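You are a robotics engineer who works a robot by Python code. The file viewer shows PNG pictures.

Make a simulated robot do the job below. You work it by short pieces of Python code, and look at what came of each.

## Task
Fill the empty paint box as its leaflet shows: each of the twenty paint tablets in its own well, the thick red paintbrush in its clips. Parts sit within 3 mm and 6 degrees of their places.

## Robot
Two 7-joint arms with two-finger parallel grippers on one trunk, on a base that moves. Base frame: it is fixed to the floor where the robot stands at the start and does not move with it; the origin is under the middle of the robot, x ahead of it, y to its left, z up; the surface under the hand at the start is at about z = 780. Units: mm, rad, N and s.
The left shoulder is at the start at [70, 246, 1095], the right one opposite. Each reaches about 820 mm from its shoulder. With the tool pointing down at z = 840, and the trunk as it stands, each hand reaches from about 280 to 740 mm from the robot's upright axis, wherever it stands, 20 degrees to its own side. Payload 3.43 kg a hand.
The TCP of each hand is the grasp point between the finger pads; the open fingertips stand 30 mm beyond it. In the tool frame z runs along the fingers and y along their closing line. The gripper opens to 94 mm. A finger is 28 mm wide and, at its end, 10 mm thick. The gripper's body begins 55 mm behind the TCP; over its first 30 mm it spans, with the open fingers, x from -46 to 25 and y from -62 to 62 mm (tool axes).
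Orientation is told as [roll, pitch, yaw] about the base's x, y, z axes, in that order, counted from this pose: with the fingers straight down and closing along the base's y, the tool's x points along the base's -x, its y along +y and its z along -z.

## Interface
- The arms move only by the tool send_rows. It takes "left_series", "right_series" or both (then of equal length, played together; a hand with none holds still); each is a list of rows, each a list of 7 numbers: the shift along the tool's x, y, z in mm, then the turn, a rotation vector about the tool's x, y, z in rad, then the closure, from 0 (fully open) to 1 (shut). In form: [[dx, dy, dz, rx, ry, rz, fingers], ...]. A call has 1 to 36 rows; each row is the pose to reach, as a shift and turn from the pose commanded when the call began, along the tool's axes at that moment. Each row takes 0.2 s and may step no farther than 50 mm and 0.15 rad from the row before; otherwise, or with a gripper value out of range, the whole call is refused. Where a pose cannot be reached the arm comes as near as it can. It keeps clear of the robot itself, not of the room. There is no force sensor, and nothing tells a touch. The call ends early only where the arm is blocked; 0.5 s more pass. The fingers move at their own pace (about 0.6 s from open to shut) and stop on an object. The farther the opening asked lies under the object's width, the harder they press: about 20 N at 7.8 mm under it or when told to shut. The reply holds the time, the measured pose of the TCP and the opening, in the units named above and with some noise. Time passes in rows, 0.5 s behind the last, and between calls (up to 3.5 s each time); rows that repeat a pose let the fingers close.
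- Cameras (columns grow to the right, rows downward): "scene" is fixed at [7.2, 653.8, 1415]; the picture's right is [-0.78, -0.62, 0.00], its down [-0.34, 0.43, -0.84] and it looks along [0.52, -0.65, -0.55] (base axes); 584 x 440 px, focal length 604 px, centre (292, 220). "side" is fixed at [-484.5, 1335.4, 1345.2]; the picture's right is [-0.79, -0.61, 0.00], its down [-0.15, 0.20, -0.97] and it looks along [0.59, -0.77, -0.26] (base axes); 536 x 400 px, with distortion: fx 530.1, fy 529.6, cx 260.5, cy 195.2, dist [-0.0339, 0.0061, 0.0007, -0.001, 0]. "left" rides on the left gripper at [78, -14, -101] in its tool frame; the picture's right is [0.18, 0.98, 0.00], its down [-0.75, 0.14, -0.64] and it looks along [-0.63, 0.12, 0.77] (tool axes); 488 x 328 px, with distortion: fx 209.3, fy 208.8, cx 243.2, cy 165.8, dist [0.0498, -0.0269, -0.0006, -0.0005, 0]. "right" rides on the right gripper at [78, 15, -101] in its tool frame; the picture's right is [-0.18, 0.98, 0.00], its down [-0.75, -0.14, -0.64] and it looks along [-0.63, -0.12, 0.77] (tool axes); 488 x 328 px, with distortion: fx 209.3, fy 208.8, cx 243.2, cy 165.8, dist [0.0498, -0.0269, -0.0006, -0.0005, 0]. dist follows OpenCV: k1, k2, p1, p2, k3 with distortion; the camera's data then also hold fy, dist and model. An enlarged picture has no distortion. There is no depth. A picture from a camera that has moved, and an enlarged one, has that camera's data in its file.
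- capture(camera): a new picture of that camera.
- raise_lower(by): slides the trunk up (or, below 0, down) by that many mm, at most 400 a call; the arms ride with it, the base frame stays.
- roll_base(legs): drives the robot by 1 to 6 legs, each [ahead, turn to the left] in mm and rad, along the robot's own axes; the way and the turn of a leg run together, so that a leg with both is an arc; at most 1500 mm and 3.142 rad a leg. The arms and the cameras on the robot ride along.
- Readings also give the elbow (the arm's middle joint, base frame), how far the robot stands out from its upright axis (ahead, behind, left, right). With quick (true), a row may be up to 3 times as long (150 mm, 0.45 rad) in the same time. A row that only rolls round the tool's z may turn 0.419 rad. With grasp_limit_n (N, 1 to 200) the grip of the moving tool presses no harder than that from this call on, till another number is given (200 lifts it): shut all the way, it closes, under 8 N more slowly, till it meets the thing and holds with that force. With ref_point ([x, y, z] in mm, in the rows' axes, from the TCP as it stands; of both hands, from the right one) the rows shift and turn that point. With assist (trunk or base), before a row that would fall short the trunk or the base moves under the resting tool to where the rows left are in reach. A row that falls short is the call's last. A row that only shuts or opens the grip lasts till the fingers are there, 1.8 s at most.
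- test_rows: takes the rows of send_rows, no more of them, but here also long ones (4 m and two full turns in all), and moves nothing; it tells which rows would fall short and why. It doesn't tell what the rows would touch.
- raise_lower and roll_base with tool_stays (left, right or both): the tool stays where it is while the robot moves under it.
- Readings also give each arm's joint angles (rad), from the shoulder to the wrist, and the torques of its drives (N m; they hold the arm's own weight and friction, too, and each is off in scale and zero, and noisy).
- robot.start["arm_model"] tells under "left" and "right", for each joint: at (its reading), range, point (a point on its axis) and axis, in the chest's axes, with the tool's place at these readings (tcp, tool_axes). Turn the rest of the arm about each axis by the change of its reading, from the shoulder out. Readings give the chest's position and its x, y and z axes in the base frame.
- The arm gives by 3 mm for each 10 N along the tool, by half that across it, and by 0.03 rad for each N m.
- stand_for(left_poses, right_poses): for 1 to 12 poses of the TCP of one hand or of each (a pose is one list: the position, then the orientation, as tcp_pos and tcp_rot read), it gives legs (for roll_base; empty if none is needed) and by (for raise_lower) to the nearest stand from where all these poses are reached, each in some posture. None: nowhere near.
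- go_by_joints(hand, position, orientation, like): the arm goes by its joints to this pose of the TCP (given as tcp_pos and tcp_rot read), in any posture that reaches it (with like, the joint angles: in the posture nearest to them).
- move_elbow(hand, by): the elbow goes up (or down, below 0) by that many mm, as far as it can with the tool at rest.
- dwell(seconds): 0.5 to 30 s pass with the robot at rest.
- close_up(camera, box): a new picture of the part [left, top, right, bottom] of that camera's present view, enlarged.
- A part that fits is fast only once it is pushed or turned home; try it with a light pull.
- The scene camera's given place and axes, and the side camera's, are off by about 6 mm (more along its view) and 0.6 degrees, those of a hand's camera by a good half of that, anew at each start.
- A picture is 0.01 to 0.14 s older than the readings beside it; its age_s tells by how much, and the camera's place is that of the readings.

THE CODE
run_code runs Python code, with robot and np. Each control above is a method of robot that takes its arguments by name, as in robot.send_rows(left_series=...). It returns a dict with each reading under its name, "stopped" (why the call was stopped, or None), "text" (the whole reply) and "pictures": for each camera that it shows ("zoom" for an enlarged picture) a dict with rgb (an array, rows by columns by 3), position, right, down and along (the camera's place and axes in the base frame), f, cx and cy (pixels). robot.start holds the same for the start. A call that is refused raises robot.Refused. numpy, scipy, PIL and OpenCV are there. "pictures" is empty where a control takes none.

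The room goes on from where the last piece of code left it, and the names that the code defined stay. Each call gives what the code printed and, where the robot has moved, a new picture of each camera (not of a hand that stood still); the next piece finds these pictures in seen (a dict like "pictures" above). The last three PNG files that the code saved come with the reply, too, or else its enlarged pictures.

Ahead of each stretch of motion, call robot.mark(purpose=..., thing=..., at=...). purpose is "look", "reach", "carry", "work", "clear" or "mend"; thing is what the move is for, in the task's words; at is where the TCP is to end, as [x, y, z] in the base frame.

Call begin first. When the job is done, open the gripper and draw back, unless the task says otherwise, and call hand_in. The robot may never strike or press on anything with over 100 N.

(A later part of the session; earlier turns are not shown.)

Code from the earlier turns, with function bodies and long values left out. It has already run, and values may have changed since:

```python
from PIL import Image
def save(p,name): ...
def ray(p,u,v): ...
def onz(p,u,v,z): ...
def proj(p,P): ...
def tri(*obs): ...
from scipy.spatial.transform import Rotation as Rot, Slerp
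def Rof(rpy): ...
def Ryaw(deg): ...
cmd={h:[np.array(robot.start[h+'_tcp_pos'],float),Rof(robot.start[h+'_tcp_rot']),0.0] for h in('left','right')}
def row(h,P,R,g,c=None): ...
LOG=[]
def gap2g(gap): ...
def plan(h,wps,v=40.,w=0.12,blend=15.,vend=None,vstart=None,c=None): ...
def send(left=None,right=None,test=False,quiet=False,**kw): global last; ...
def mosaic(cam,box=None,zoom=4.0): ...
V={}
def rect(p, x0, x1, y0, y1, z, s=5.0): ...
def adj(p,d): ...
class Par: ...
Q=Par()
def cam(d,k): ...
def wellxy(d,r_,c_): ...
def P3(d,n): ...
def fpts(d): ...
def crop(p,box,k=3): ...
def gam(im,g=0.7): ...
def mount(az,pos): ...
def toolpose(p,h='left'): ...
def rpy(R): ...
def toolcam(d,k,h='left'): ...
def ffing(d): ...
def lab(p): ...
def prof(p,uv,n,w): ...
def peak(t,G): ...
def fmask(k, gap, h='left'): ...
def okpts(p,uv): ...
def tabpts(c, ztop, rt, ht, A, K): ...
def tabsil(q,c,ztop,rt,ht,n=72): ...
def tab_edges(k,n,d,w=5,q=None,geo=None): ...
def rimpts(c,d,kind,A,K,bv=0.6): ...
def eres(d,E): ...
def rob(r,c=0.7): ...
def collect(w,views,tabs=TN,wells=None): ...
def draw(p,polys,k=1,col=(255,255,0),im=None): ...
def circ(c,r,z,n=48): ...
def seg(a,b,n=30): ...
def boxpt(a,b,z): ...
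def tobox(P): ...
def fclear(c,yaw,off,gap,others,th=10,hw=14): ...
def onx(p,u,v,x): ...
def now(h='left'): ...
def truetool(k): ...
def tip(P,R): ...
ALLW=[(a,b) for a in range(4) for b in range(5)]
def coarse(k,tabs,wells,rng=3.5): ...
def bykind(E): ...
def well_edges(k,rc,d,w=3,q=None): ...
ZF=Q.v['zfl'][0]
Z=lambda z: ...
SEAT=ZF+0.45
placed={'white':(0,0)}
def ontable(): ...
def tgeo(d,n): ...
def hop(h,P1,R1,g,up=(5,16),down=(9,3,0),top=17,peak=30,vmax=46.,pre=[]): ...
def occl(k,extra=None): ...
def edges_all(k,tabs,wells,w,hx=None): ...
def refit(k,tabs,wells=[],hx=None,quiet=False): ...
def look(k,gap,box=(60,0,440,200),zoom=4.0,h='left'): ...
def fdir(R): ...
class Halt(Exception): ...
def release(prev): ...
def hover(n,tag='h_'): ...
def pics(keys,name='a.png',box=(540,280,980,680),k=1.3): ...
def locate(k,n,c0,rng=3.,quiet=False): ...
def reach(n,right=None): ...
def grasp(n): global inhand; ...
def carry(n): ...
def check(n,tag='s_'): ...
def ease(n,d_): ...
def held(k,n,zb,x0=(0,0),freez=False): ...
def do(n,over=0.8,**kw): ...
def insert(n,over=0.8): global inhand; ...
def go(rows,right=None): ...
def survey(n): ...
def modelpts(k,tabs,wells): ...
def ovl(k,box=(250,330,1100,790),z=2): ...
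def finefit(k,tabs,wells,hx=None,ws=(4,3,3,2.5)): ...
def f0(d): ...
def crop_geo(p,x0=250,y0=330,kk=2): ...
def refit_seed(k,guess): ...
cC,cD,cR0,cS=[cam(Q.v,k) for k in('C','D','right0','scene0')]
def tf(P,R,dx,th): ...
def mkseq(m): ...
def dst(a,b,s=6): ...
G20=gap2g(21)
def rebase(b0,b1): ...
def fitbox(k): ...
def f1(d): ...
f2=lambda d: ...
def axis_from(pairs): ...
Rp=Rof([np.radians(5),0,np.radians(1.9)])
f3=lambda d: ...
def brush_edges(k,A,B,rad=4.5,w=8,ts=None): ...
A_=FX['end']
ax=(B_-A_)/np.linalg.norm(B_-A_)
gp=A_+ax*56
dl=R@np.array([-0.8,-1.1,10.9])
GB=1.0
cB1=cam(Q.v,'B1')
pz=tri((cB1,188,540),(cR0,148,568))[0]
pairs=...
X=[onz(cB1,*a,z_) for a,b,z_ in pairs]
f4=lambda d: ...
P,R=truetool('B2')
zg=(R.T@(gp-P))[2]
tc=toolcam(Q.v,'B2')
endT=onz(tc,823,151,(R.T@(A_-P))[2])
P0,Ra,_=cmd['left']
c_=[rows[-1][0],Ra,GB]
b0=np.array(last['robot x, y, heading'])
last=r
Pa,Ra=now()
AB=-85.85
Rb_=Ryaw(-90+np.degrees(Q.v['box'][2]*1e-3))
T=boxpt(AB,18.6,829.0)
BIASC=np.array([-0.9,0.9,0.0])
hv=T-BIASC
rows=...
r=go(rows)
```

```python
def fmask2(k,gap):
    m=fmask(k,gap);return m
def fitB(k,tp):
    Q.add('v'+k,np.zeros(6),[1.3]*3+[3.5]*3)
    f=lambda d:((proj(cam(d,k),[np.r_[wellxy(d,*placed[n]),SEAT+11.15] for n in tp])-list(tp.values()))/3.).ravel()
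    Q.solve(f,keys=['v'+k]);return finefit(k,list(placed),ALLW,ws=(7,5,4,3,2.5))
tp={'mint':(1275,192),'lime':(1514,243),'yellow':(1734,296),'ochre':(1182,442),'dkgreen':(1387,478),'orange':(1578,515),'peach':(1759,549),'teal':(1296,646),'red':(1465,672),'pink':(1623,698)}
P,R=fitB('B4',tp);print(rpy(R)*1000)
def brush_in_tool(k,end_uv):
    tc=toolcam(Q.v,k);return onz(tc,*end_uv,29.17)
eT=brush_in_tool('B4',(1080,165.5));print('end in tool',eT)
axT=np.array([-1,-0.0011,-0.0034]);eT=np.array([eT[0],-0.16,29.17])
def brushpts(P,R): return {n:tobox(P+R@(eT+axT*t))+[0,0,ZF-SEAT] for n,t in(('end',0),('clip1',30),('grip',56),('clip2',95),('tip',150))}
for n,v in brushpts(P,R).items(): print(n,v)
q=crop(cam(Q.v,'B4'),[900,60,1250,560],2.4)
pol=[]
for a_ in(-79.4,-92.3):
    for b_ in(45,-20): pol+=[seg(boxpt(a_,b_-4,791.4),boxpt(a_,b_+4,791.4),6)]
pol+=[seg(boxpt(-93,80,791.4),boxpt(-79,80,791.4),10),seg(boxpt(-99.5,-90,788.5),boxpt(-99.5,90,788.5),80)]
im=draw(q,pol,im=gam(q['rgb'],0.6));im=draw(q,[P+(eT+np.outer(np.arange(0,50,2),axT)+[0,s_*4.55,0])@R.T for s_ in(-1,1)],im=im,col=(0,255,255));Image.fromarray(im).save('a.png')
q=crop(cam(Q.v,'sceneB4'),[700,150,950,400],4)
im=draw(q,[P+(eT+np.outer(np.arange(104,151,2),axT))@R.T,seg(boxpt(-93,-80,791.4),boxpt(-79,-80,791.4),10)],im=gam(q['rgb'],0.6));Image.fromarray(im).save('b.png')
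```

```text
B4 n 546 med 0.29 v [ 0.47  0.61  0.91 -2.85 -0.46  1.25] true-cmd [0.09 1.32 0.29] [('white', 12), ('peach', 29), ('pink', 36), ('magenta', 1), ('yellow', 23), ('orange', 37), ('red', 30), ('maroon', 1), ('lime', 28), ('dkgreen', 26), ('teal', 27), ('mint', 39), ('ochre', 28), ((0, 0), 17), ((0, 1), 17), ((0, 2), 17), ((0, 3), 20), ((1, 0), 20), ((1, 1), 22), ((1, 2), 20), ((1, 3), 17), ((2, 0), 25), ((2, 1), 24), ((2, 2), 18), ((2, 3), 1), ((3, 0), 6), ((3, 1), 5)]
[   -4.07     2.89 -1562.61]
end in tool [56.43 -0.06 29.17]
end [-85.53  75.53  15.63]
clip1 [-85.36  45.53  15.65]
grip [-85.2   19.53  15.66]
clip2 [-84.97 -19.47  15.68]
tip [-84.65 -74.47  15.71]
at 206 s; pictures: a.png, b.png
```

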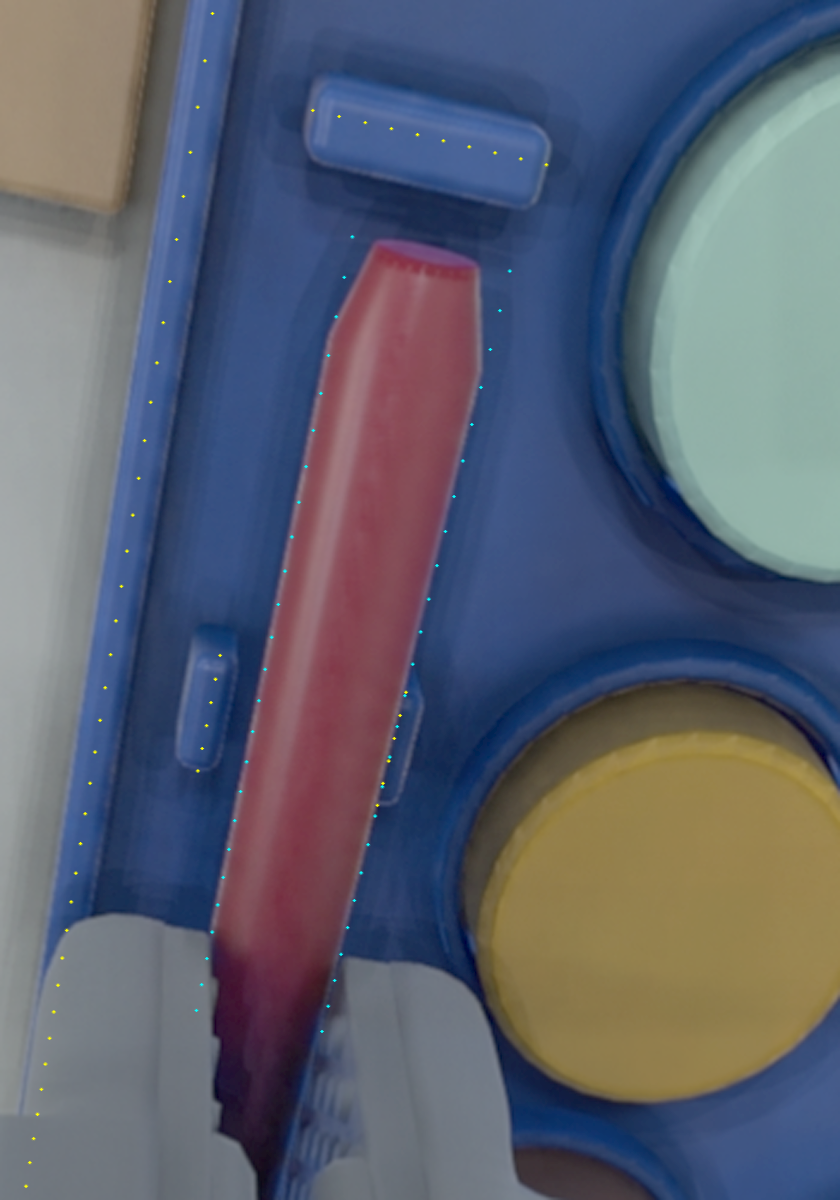

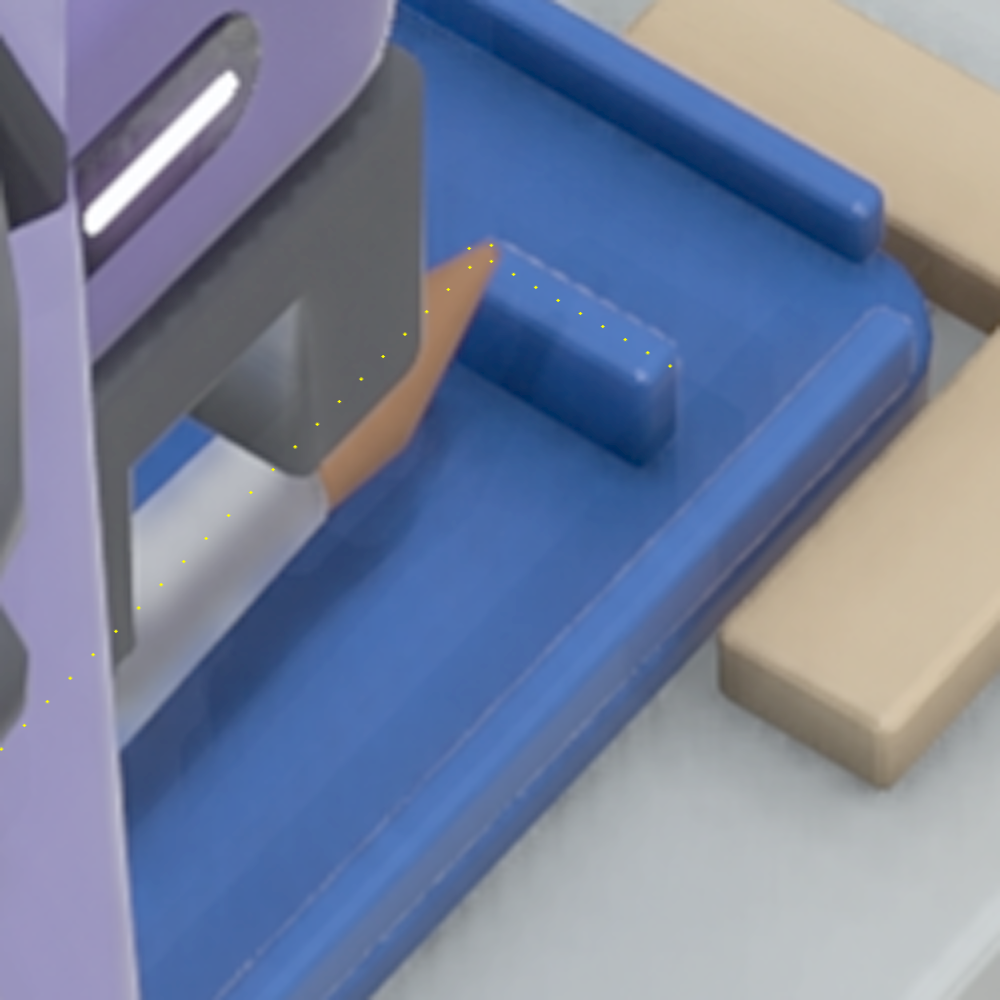

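```python
P0,Ra,_=cmd['left'];R2=Rot.from_euler('z',-0.0055).as_matrix()@Ra
dl=np.array([-0.72,-0.5,0]);cB=P0+dl+Z(-11.1)
robot.mark(purpose='carry',thing='thick red paintbrush',at=(P+dl+Z(-11.1)).round(1).tolist())
r=go([(P0+dl+Z(-2.5),R2,GB),(P0+dl+Z(-5.5),R2,GB),(P0+dl+Z(-9),R2,GB),(cB+Z(-1.2),R2,GB)]);print(r['left_finger_gap'],r['left_joint torques'],LOG[-2][0]['left_joint torques'])
def lookB(k,ref):
    look(k,last['left_finger_gap'],box=(0,0,488,200))
    Pr,Rr=truetool(ref);best=None
    for dz in(0,2,4):
        Q.add('v'+k,np.zeros(6),[1.3]*3+[3.5]*3);q=cam(Q.v,k)
        guess=cmd['left'][0]+BF+Z(dz);Q.v['v'+k][:3]=np.c_[q['right'],q['down'],q['along']].T@(guess-V[k]['P'])
        import io,contextlib
        with contextlib.redirect_stdout(io.StringIO()): finefit(k,list(placed),ALLW,ws=(9,7,5,4,3,2.5))
        if best is None or V[k]['med']<best[0]: best=(V[k]['med'],Q.v['v'+k].copy())
    Q.v['v'+k]=best[1];P,R=truetool(k);print(k,'med',round(best[0],2),'true-cmd',P-cmd['left'][0],'tips above seat',tip(P,R)[2]-SEAT)
    return P,R
BF=P-P0
P,R=lookB('B5','B4')
for n,v in brushpts(P,R).items(): print(n,v)
def showB(k,P,R):
    q=crop(cam(Q.v,k),[900,60,1250,560],2.4);im=draw(q,pol,im=gam(q['rgb'],0.6))
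    im=draw(q,[seg(boxpt(-86+s_*4.55,75,SEAT+4.55),boxpt(-86+s_*4.55,25,SEAT+4.55),26) for s_ in(-1,1)],im=im,col=(0,255,255));Image.fromarray(im).save('a.png')
    V['scene'+k]=mosaic('scene',[170,340,350,440],6.0);q=crop(cam(Q.v,'scene'+k),[650,150,950,450],3.5)
    im=draw(q,[seg(boxpt(-86,-75,SEAT+4.55),boxpt(-86,-15,SEAT+4.55),31)],im=gam(q['rgb'],0.6));Image.fromarray(im).save('b.png')
showB('B5',P,R)
```

```text
7.7 [6.6, -6.71, 5.64, 1.1, -0.13, 0.01, -0.03] [6.48, -6.43, 6.01, 1.35, -0.29, -0.08, -0.03]
B5 med 0.27 true-cmd [0.16 1.25 2.15] tips above seat 4.19740966497784
end [-85.69  75.     5.28]
clip1 [-85.78  45.     5.25]
grip [-85.86  19.     5.22]
clip2 [-85.98 -20.     5.18]
tip [-86.15 -75.     5.12]
at 207 s; pictures: scene, left, side, a.png, b.png
```

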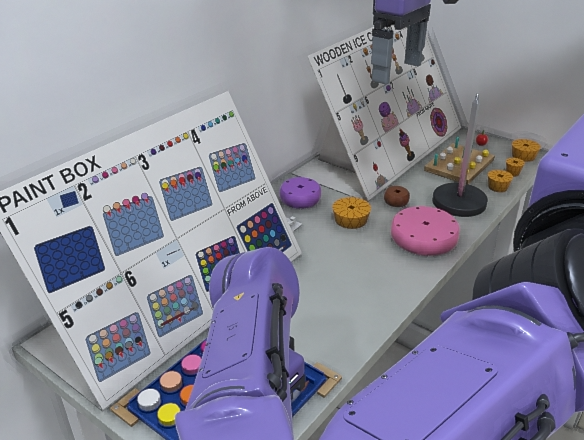

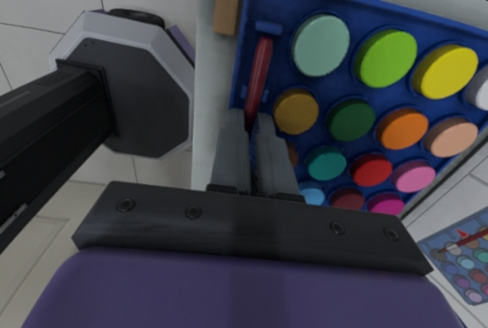

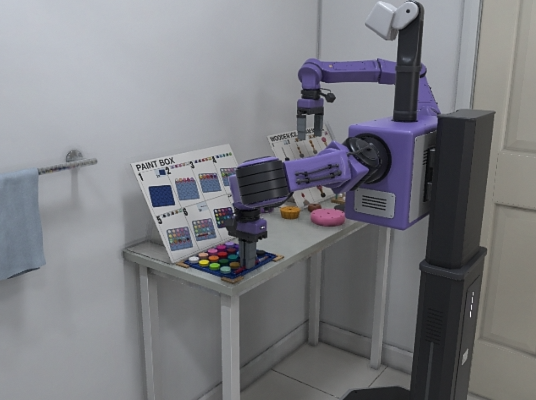

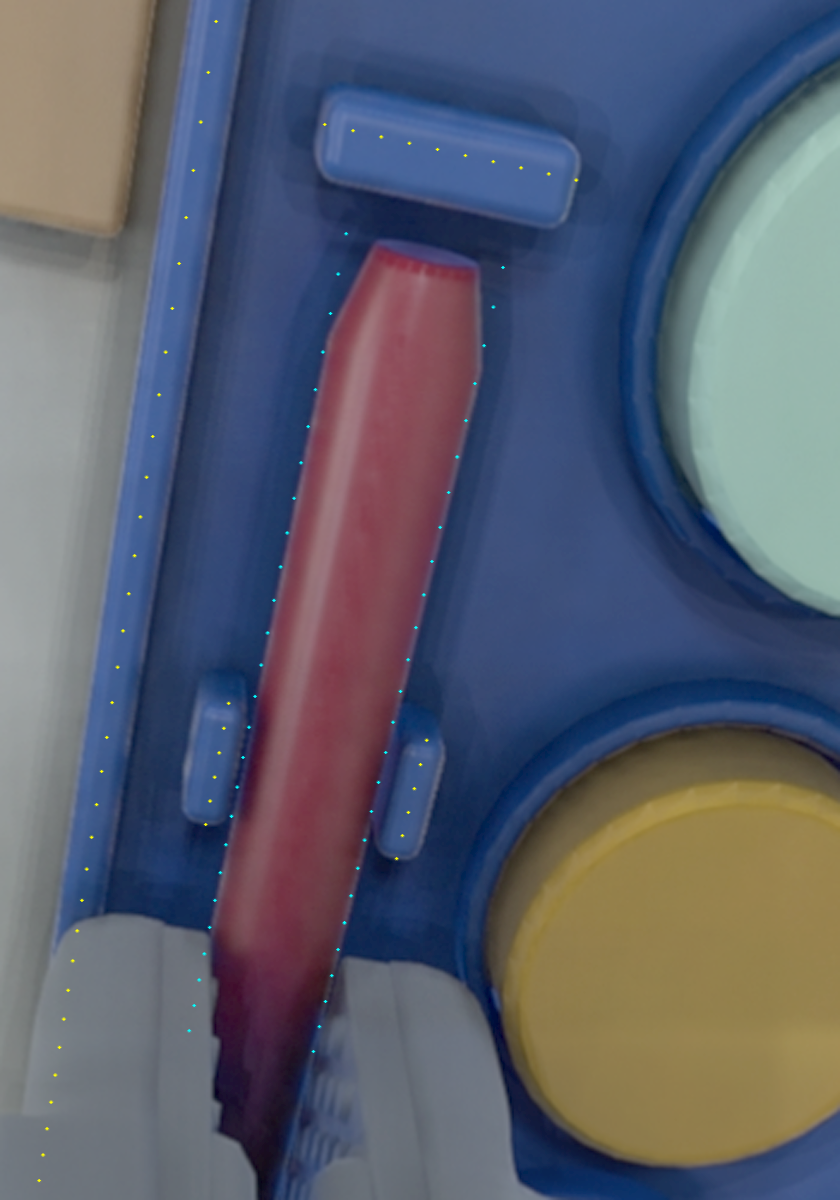

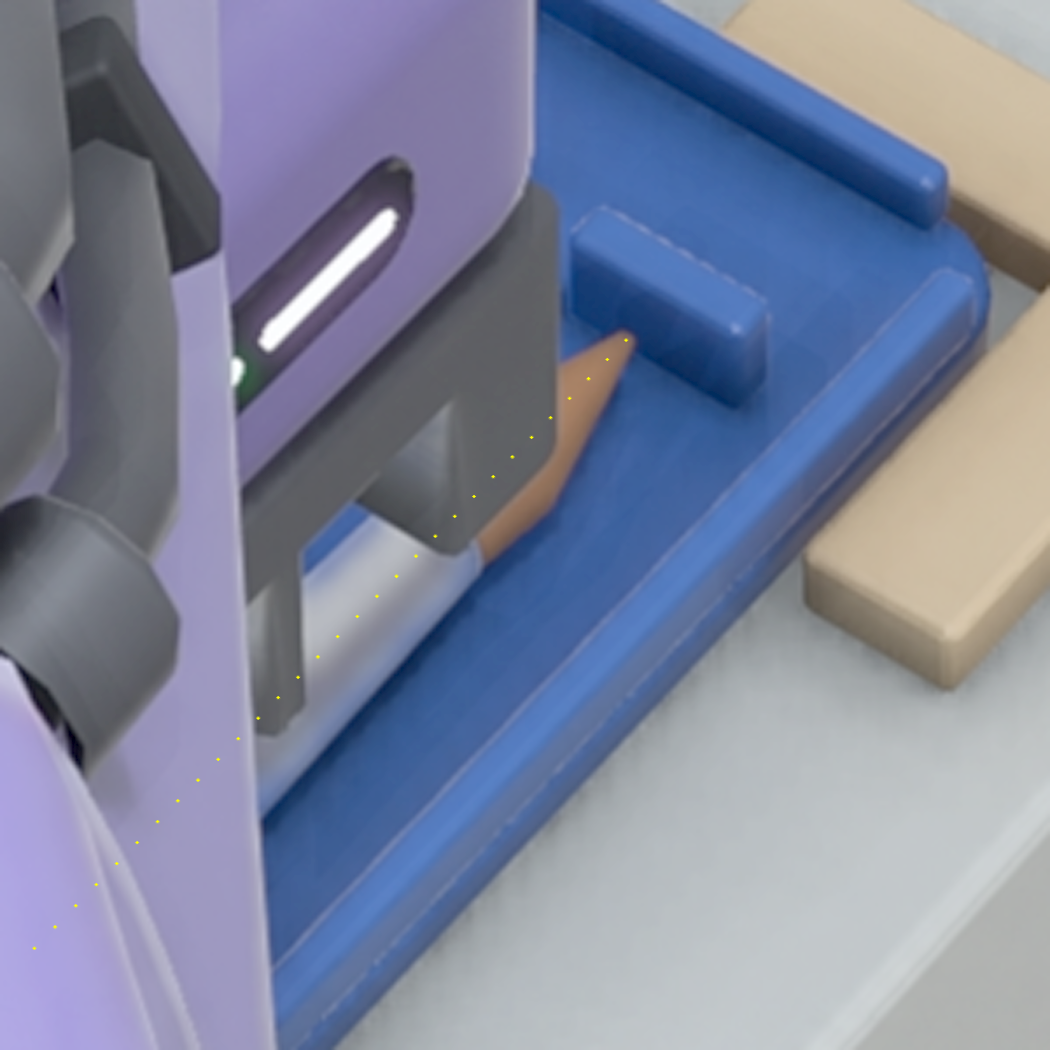

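```python
P0,Ra,_=cmd['left'];G12=gap2g(12)
def at_tip(h_,dx=0.): return np.r_[P0[0]+dx,P0[1],SEAT+30+h_-BF[2]]
robot.mark(purpose='work',thing='thick red paintbrush',at=(at_tip(9.1)+BF).round(1).tolist())
r=go([(at_tip(4.4,-0.3),Ra,GB),(at_tip(4.4,-0.3),Ra,G12),(at_tip(8.5,-0.3),Ra,G12),(at_tip(12.5,-0.2),Ra,G12),(at_tip(12.5,-0.2),Ra,G12),(at_tip(12.5,-0.2),Ra,GB),(at_tip(8,-0.2),Ra,GB),(at_tip(2.5,-0.2),Ra,GB)])
print(r['left_finger_gap'],r['left_joint torques'])
BF0=BF.copy();BF=BF0+Z(5);P,R=lookB('B6','B4');BF=BF0;showB('B6',P,R)
```

```text
0.1 [3.67, -5.92, 3.07, 1.43, -0.1, 0.33, 0.04]
B6 med 0.32 true-cmd [-0.14  0.54  5.96] tips above seat 8.168349178114795
at 210 s; pictures: scene, left, side, a.png, b.png
```

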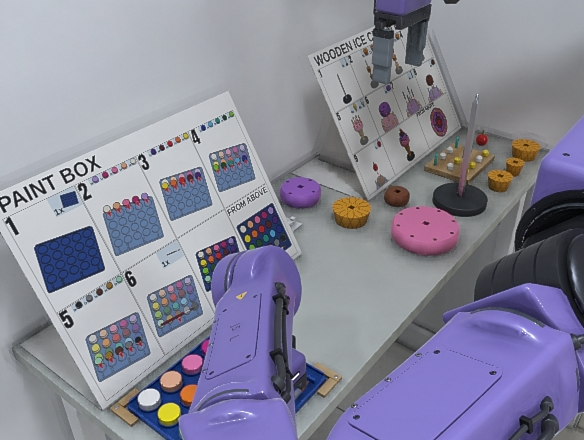

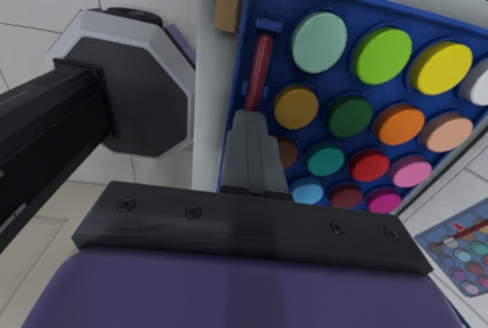

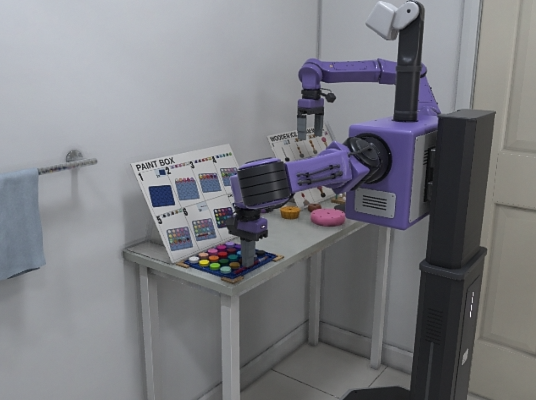

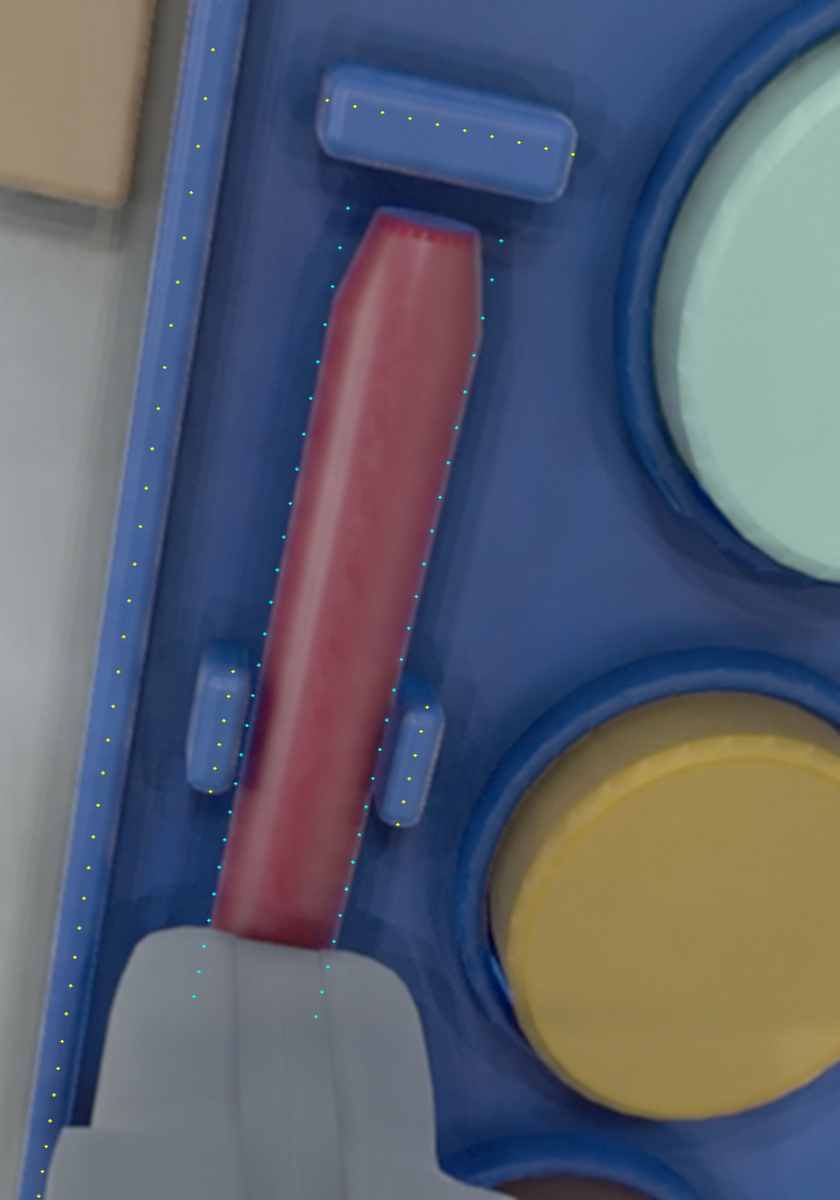

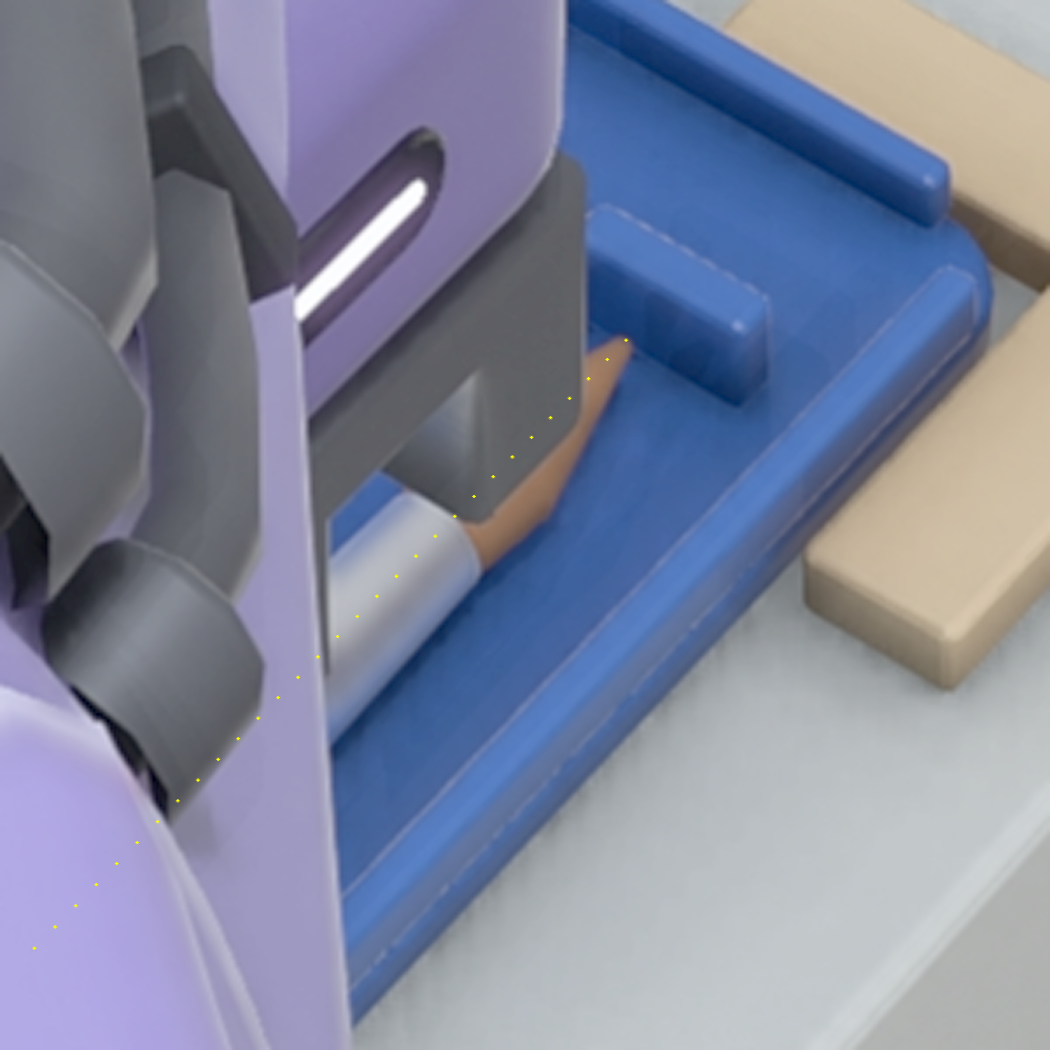

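```python
robot.mark(purpose='work',thing='thick red paintbrush',at=(at_tip(6.2)+BF).round(1).tolist())
G13=gap2g(12.6)
r=go([(at_tip(8,-0.2),Ra,GB),(at_tip(11.8,-0.1),Ra,GB),(at_tip(11.8,-0.1),Ra,G13),(at_tip(7.5,-0.1),Ra,G13),(at_tip(3.2,-0.1),Ra,G13),(at_tip(3.2,-0.1),Ra,GB)])
print(r['left_finger_gap']);P1,R1_=lookB('B7','B4')
if 6.8<r['left_finger_gap']<9.5:
    r=go([(at_tip(6.5,-0.1),Ra,GB)]);print(r['left_finger_gap'],r['left_joint torques']);P2,R2_=lookB('B8','B4');showB('B8',P2,R2_)
    Image.fromarray(gam(np.hstack([crop(V[k],[900,60,1250,560],2.2)['rgb'] for k in('B7','B8')]),0.6)).save('c.png')
else: showB('B7',P1,R1_)
```

```text
7.9
B7 med 0.33 true-cmd [-0.19  1.63  1.75] tips above seat 4.655818067633845
7.9 [6.97, -7.09, 6.18, 1.37, -0.16, -0.07, 0.04]
B8 med 0.35 true-cmd [-0.01  1.58  1.4 ] tips above seat 7.612669389904681
at 212 s; pictures: scene, left, side, a.png, b.png, c.png
```

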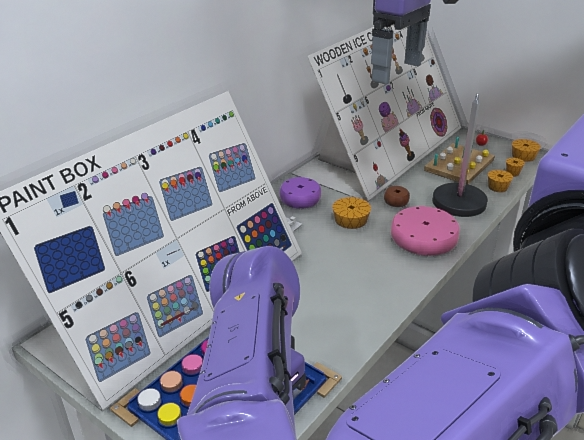

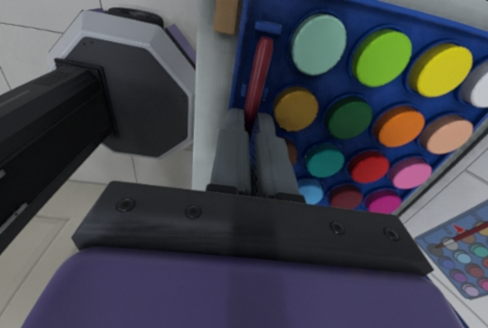

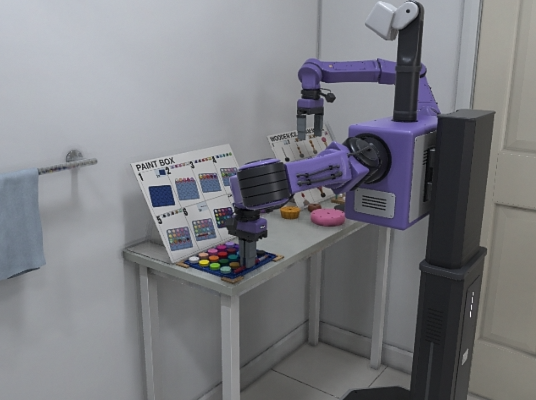

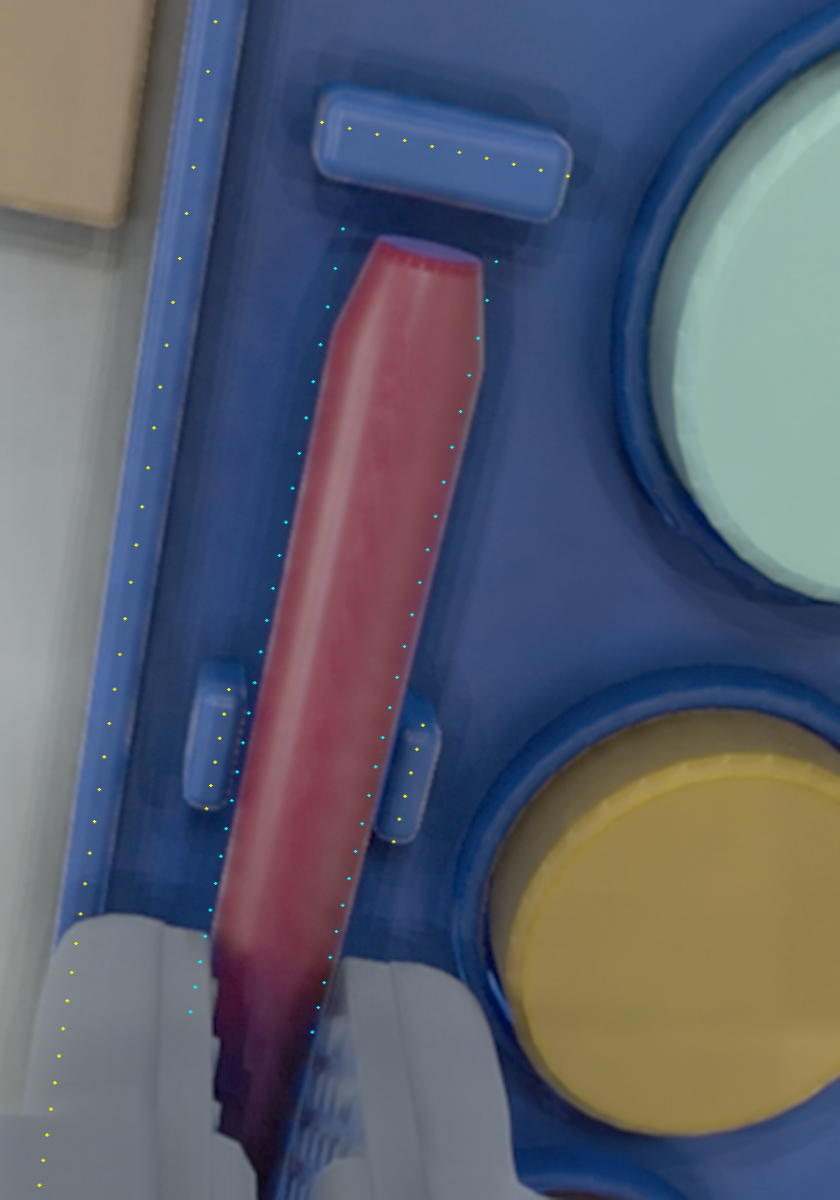

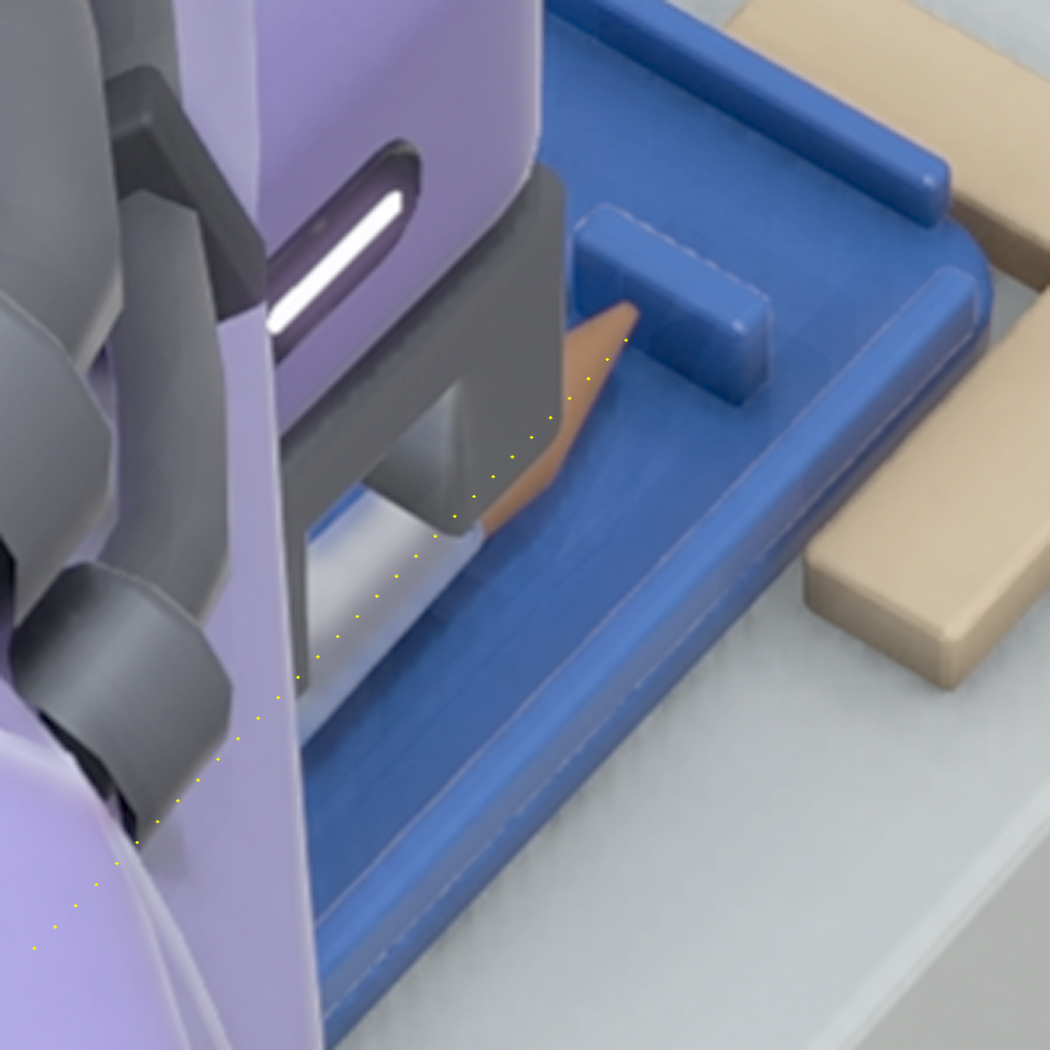

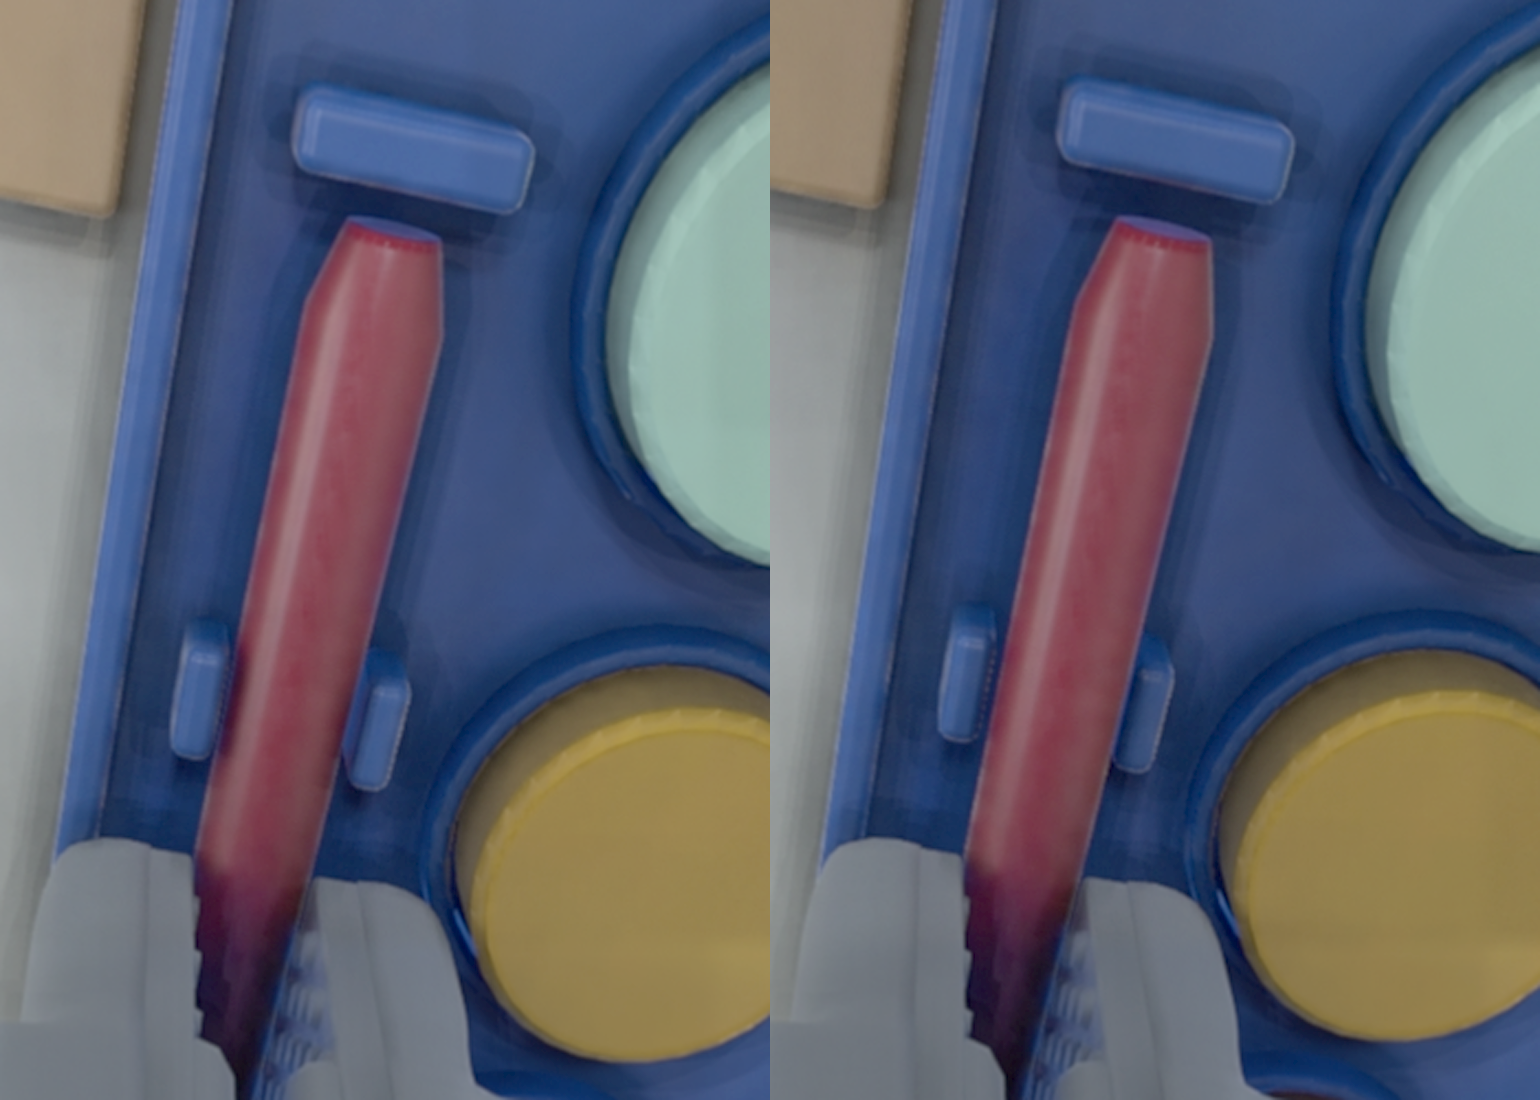

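```python
BF=BF0+Z(0.9)
robot.mark(purpose='work',thing='thick red paintbrush',at=(at_tip(9.1)+BF).round(1).tolist())
r=go([(at_tip(13,-0.1),Ra,GB),(at_tip(20,-0.1),Ra,GB),(at_tip(18,-0.1),Ra,GB),(at_tip(12,-0.1),Ra,GB),(at_tip(7.5,-0.1),Ra,GB),(at_tip(4.0,-0.1),Ra,GB)])
P1,R1_=lookB('B9','B4');print(r['left_finger_gap'])
if tip(P1,R1_)[2]-SEAT<5.4 and r['left_finger_gap']>7:
    r=go([(at_tip(4.0,-0.1),Ra,G12),(at_tip(8.5,-0.3),Ra,G12),(at_tip(12,-0.2),Ra,G12),(at_tip(12,-0.2),Ra,G12),(at_tip(12,-0.2),Ra,GB),(at_tip(7,-0.2),Ra,GB),(at_tip(2,-0.2),Ra,GB),(at_tip(-2.5,-0.2),Ra,GB)])
    print(r['left_finger_gap'],r['left_joint torques'])
    B1_=BF.copy();BF=B1_+Z(9.5);P,R=lookB('B10','B4');BF=B1_;showB('B10',P,R)
else: showB('B9',P1,R1_)
```

```text
B9 med 0.33 true-cmd [0.19 1.91 1.76] tips above seat 4.567224422077629
7.9
0.0 [-0.42, -5.92, -0.71, 0.91, 0.29, 0.85, -0.05]
B10 med 0.27 true-cmd [ 0.62  1.48 11.6 ] tips above seat 7.909688391072336
at 217 s; pictures: scene, left, side, a.png, b.png
```

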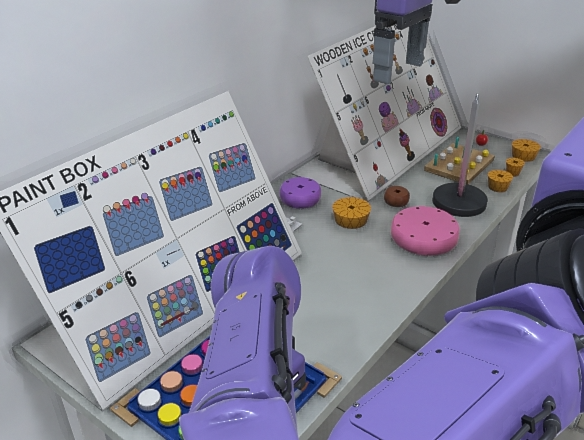

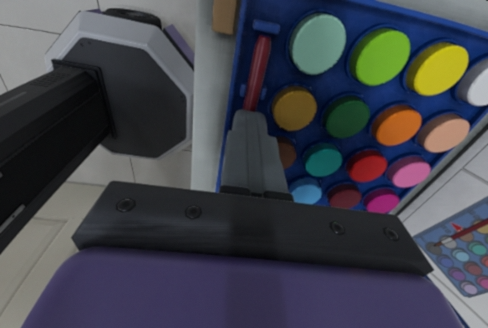

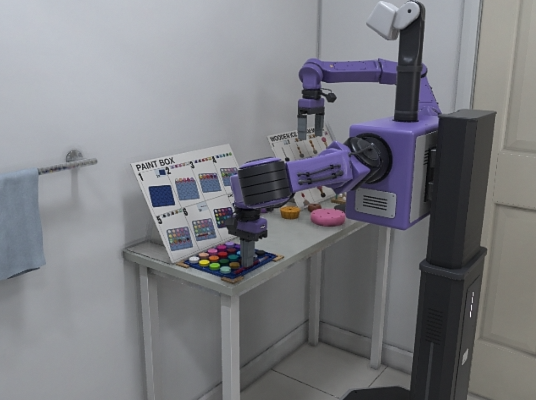

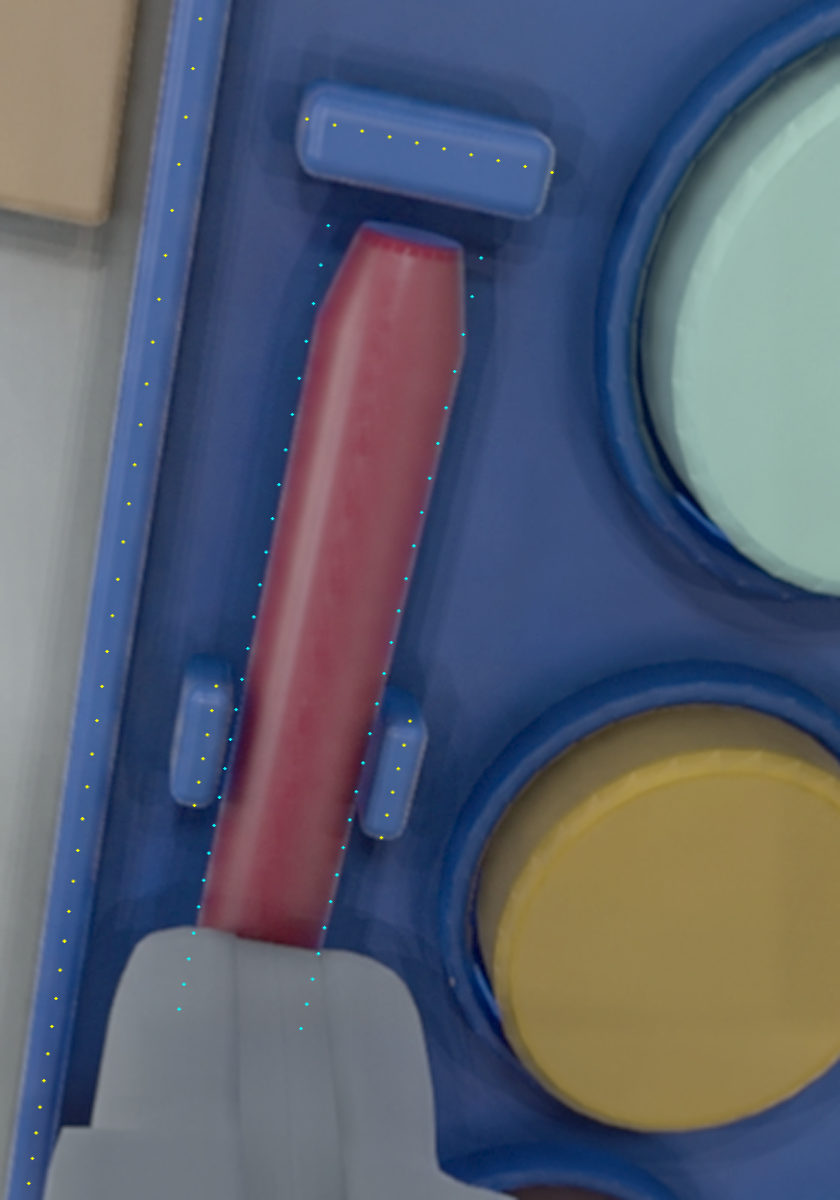

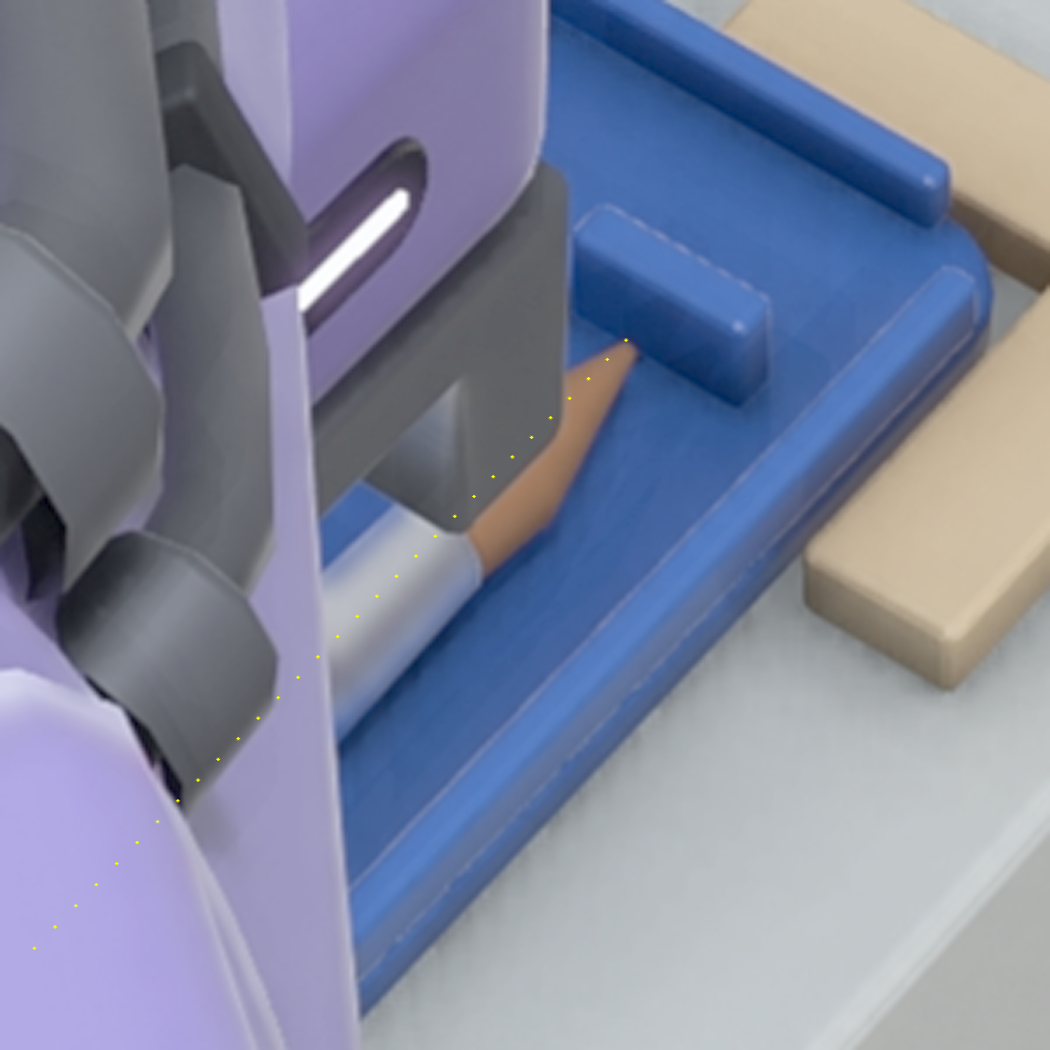

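```python
robot.mark(purpose='work',thing='thick red paintbrush',at=(at_tip(6.2)+BF).round(1).tolist())
r=go([(at_tip(5,-0.2),Ra,GB),(at_tip(11.5,-0.2),Ra,GB),(at_tip(11.5,-0.2),Ra,G13),(at_tip(7.5,-0.2),Ra,G13),(at_tip(3.8,-0.2),Ra,G13),(at_tip(3.8,-0.2),Ra,GB),(at_tip(6.3,-0.2),Ra,GB)])
print(r['left_finger_gap'],r['left_joint torques']);P2,R2_=lookB('B11','B4');showB('B11',P2,R2_)
```

```text
7.6 [7.27, -6.71, 6.72, 1.09, -0.31, 0.07, -0.01]
B11 med 0.33 true-cmd [0.62 0.6  0.86] tips above seat 5.9683795410242055
at 220 s; pictures: scene, left, side, a.png, b.png
```

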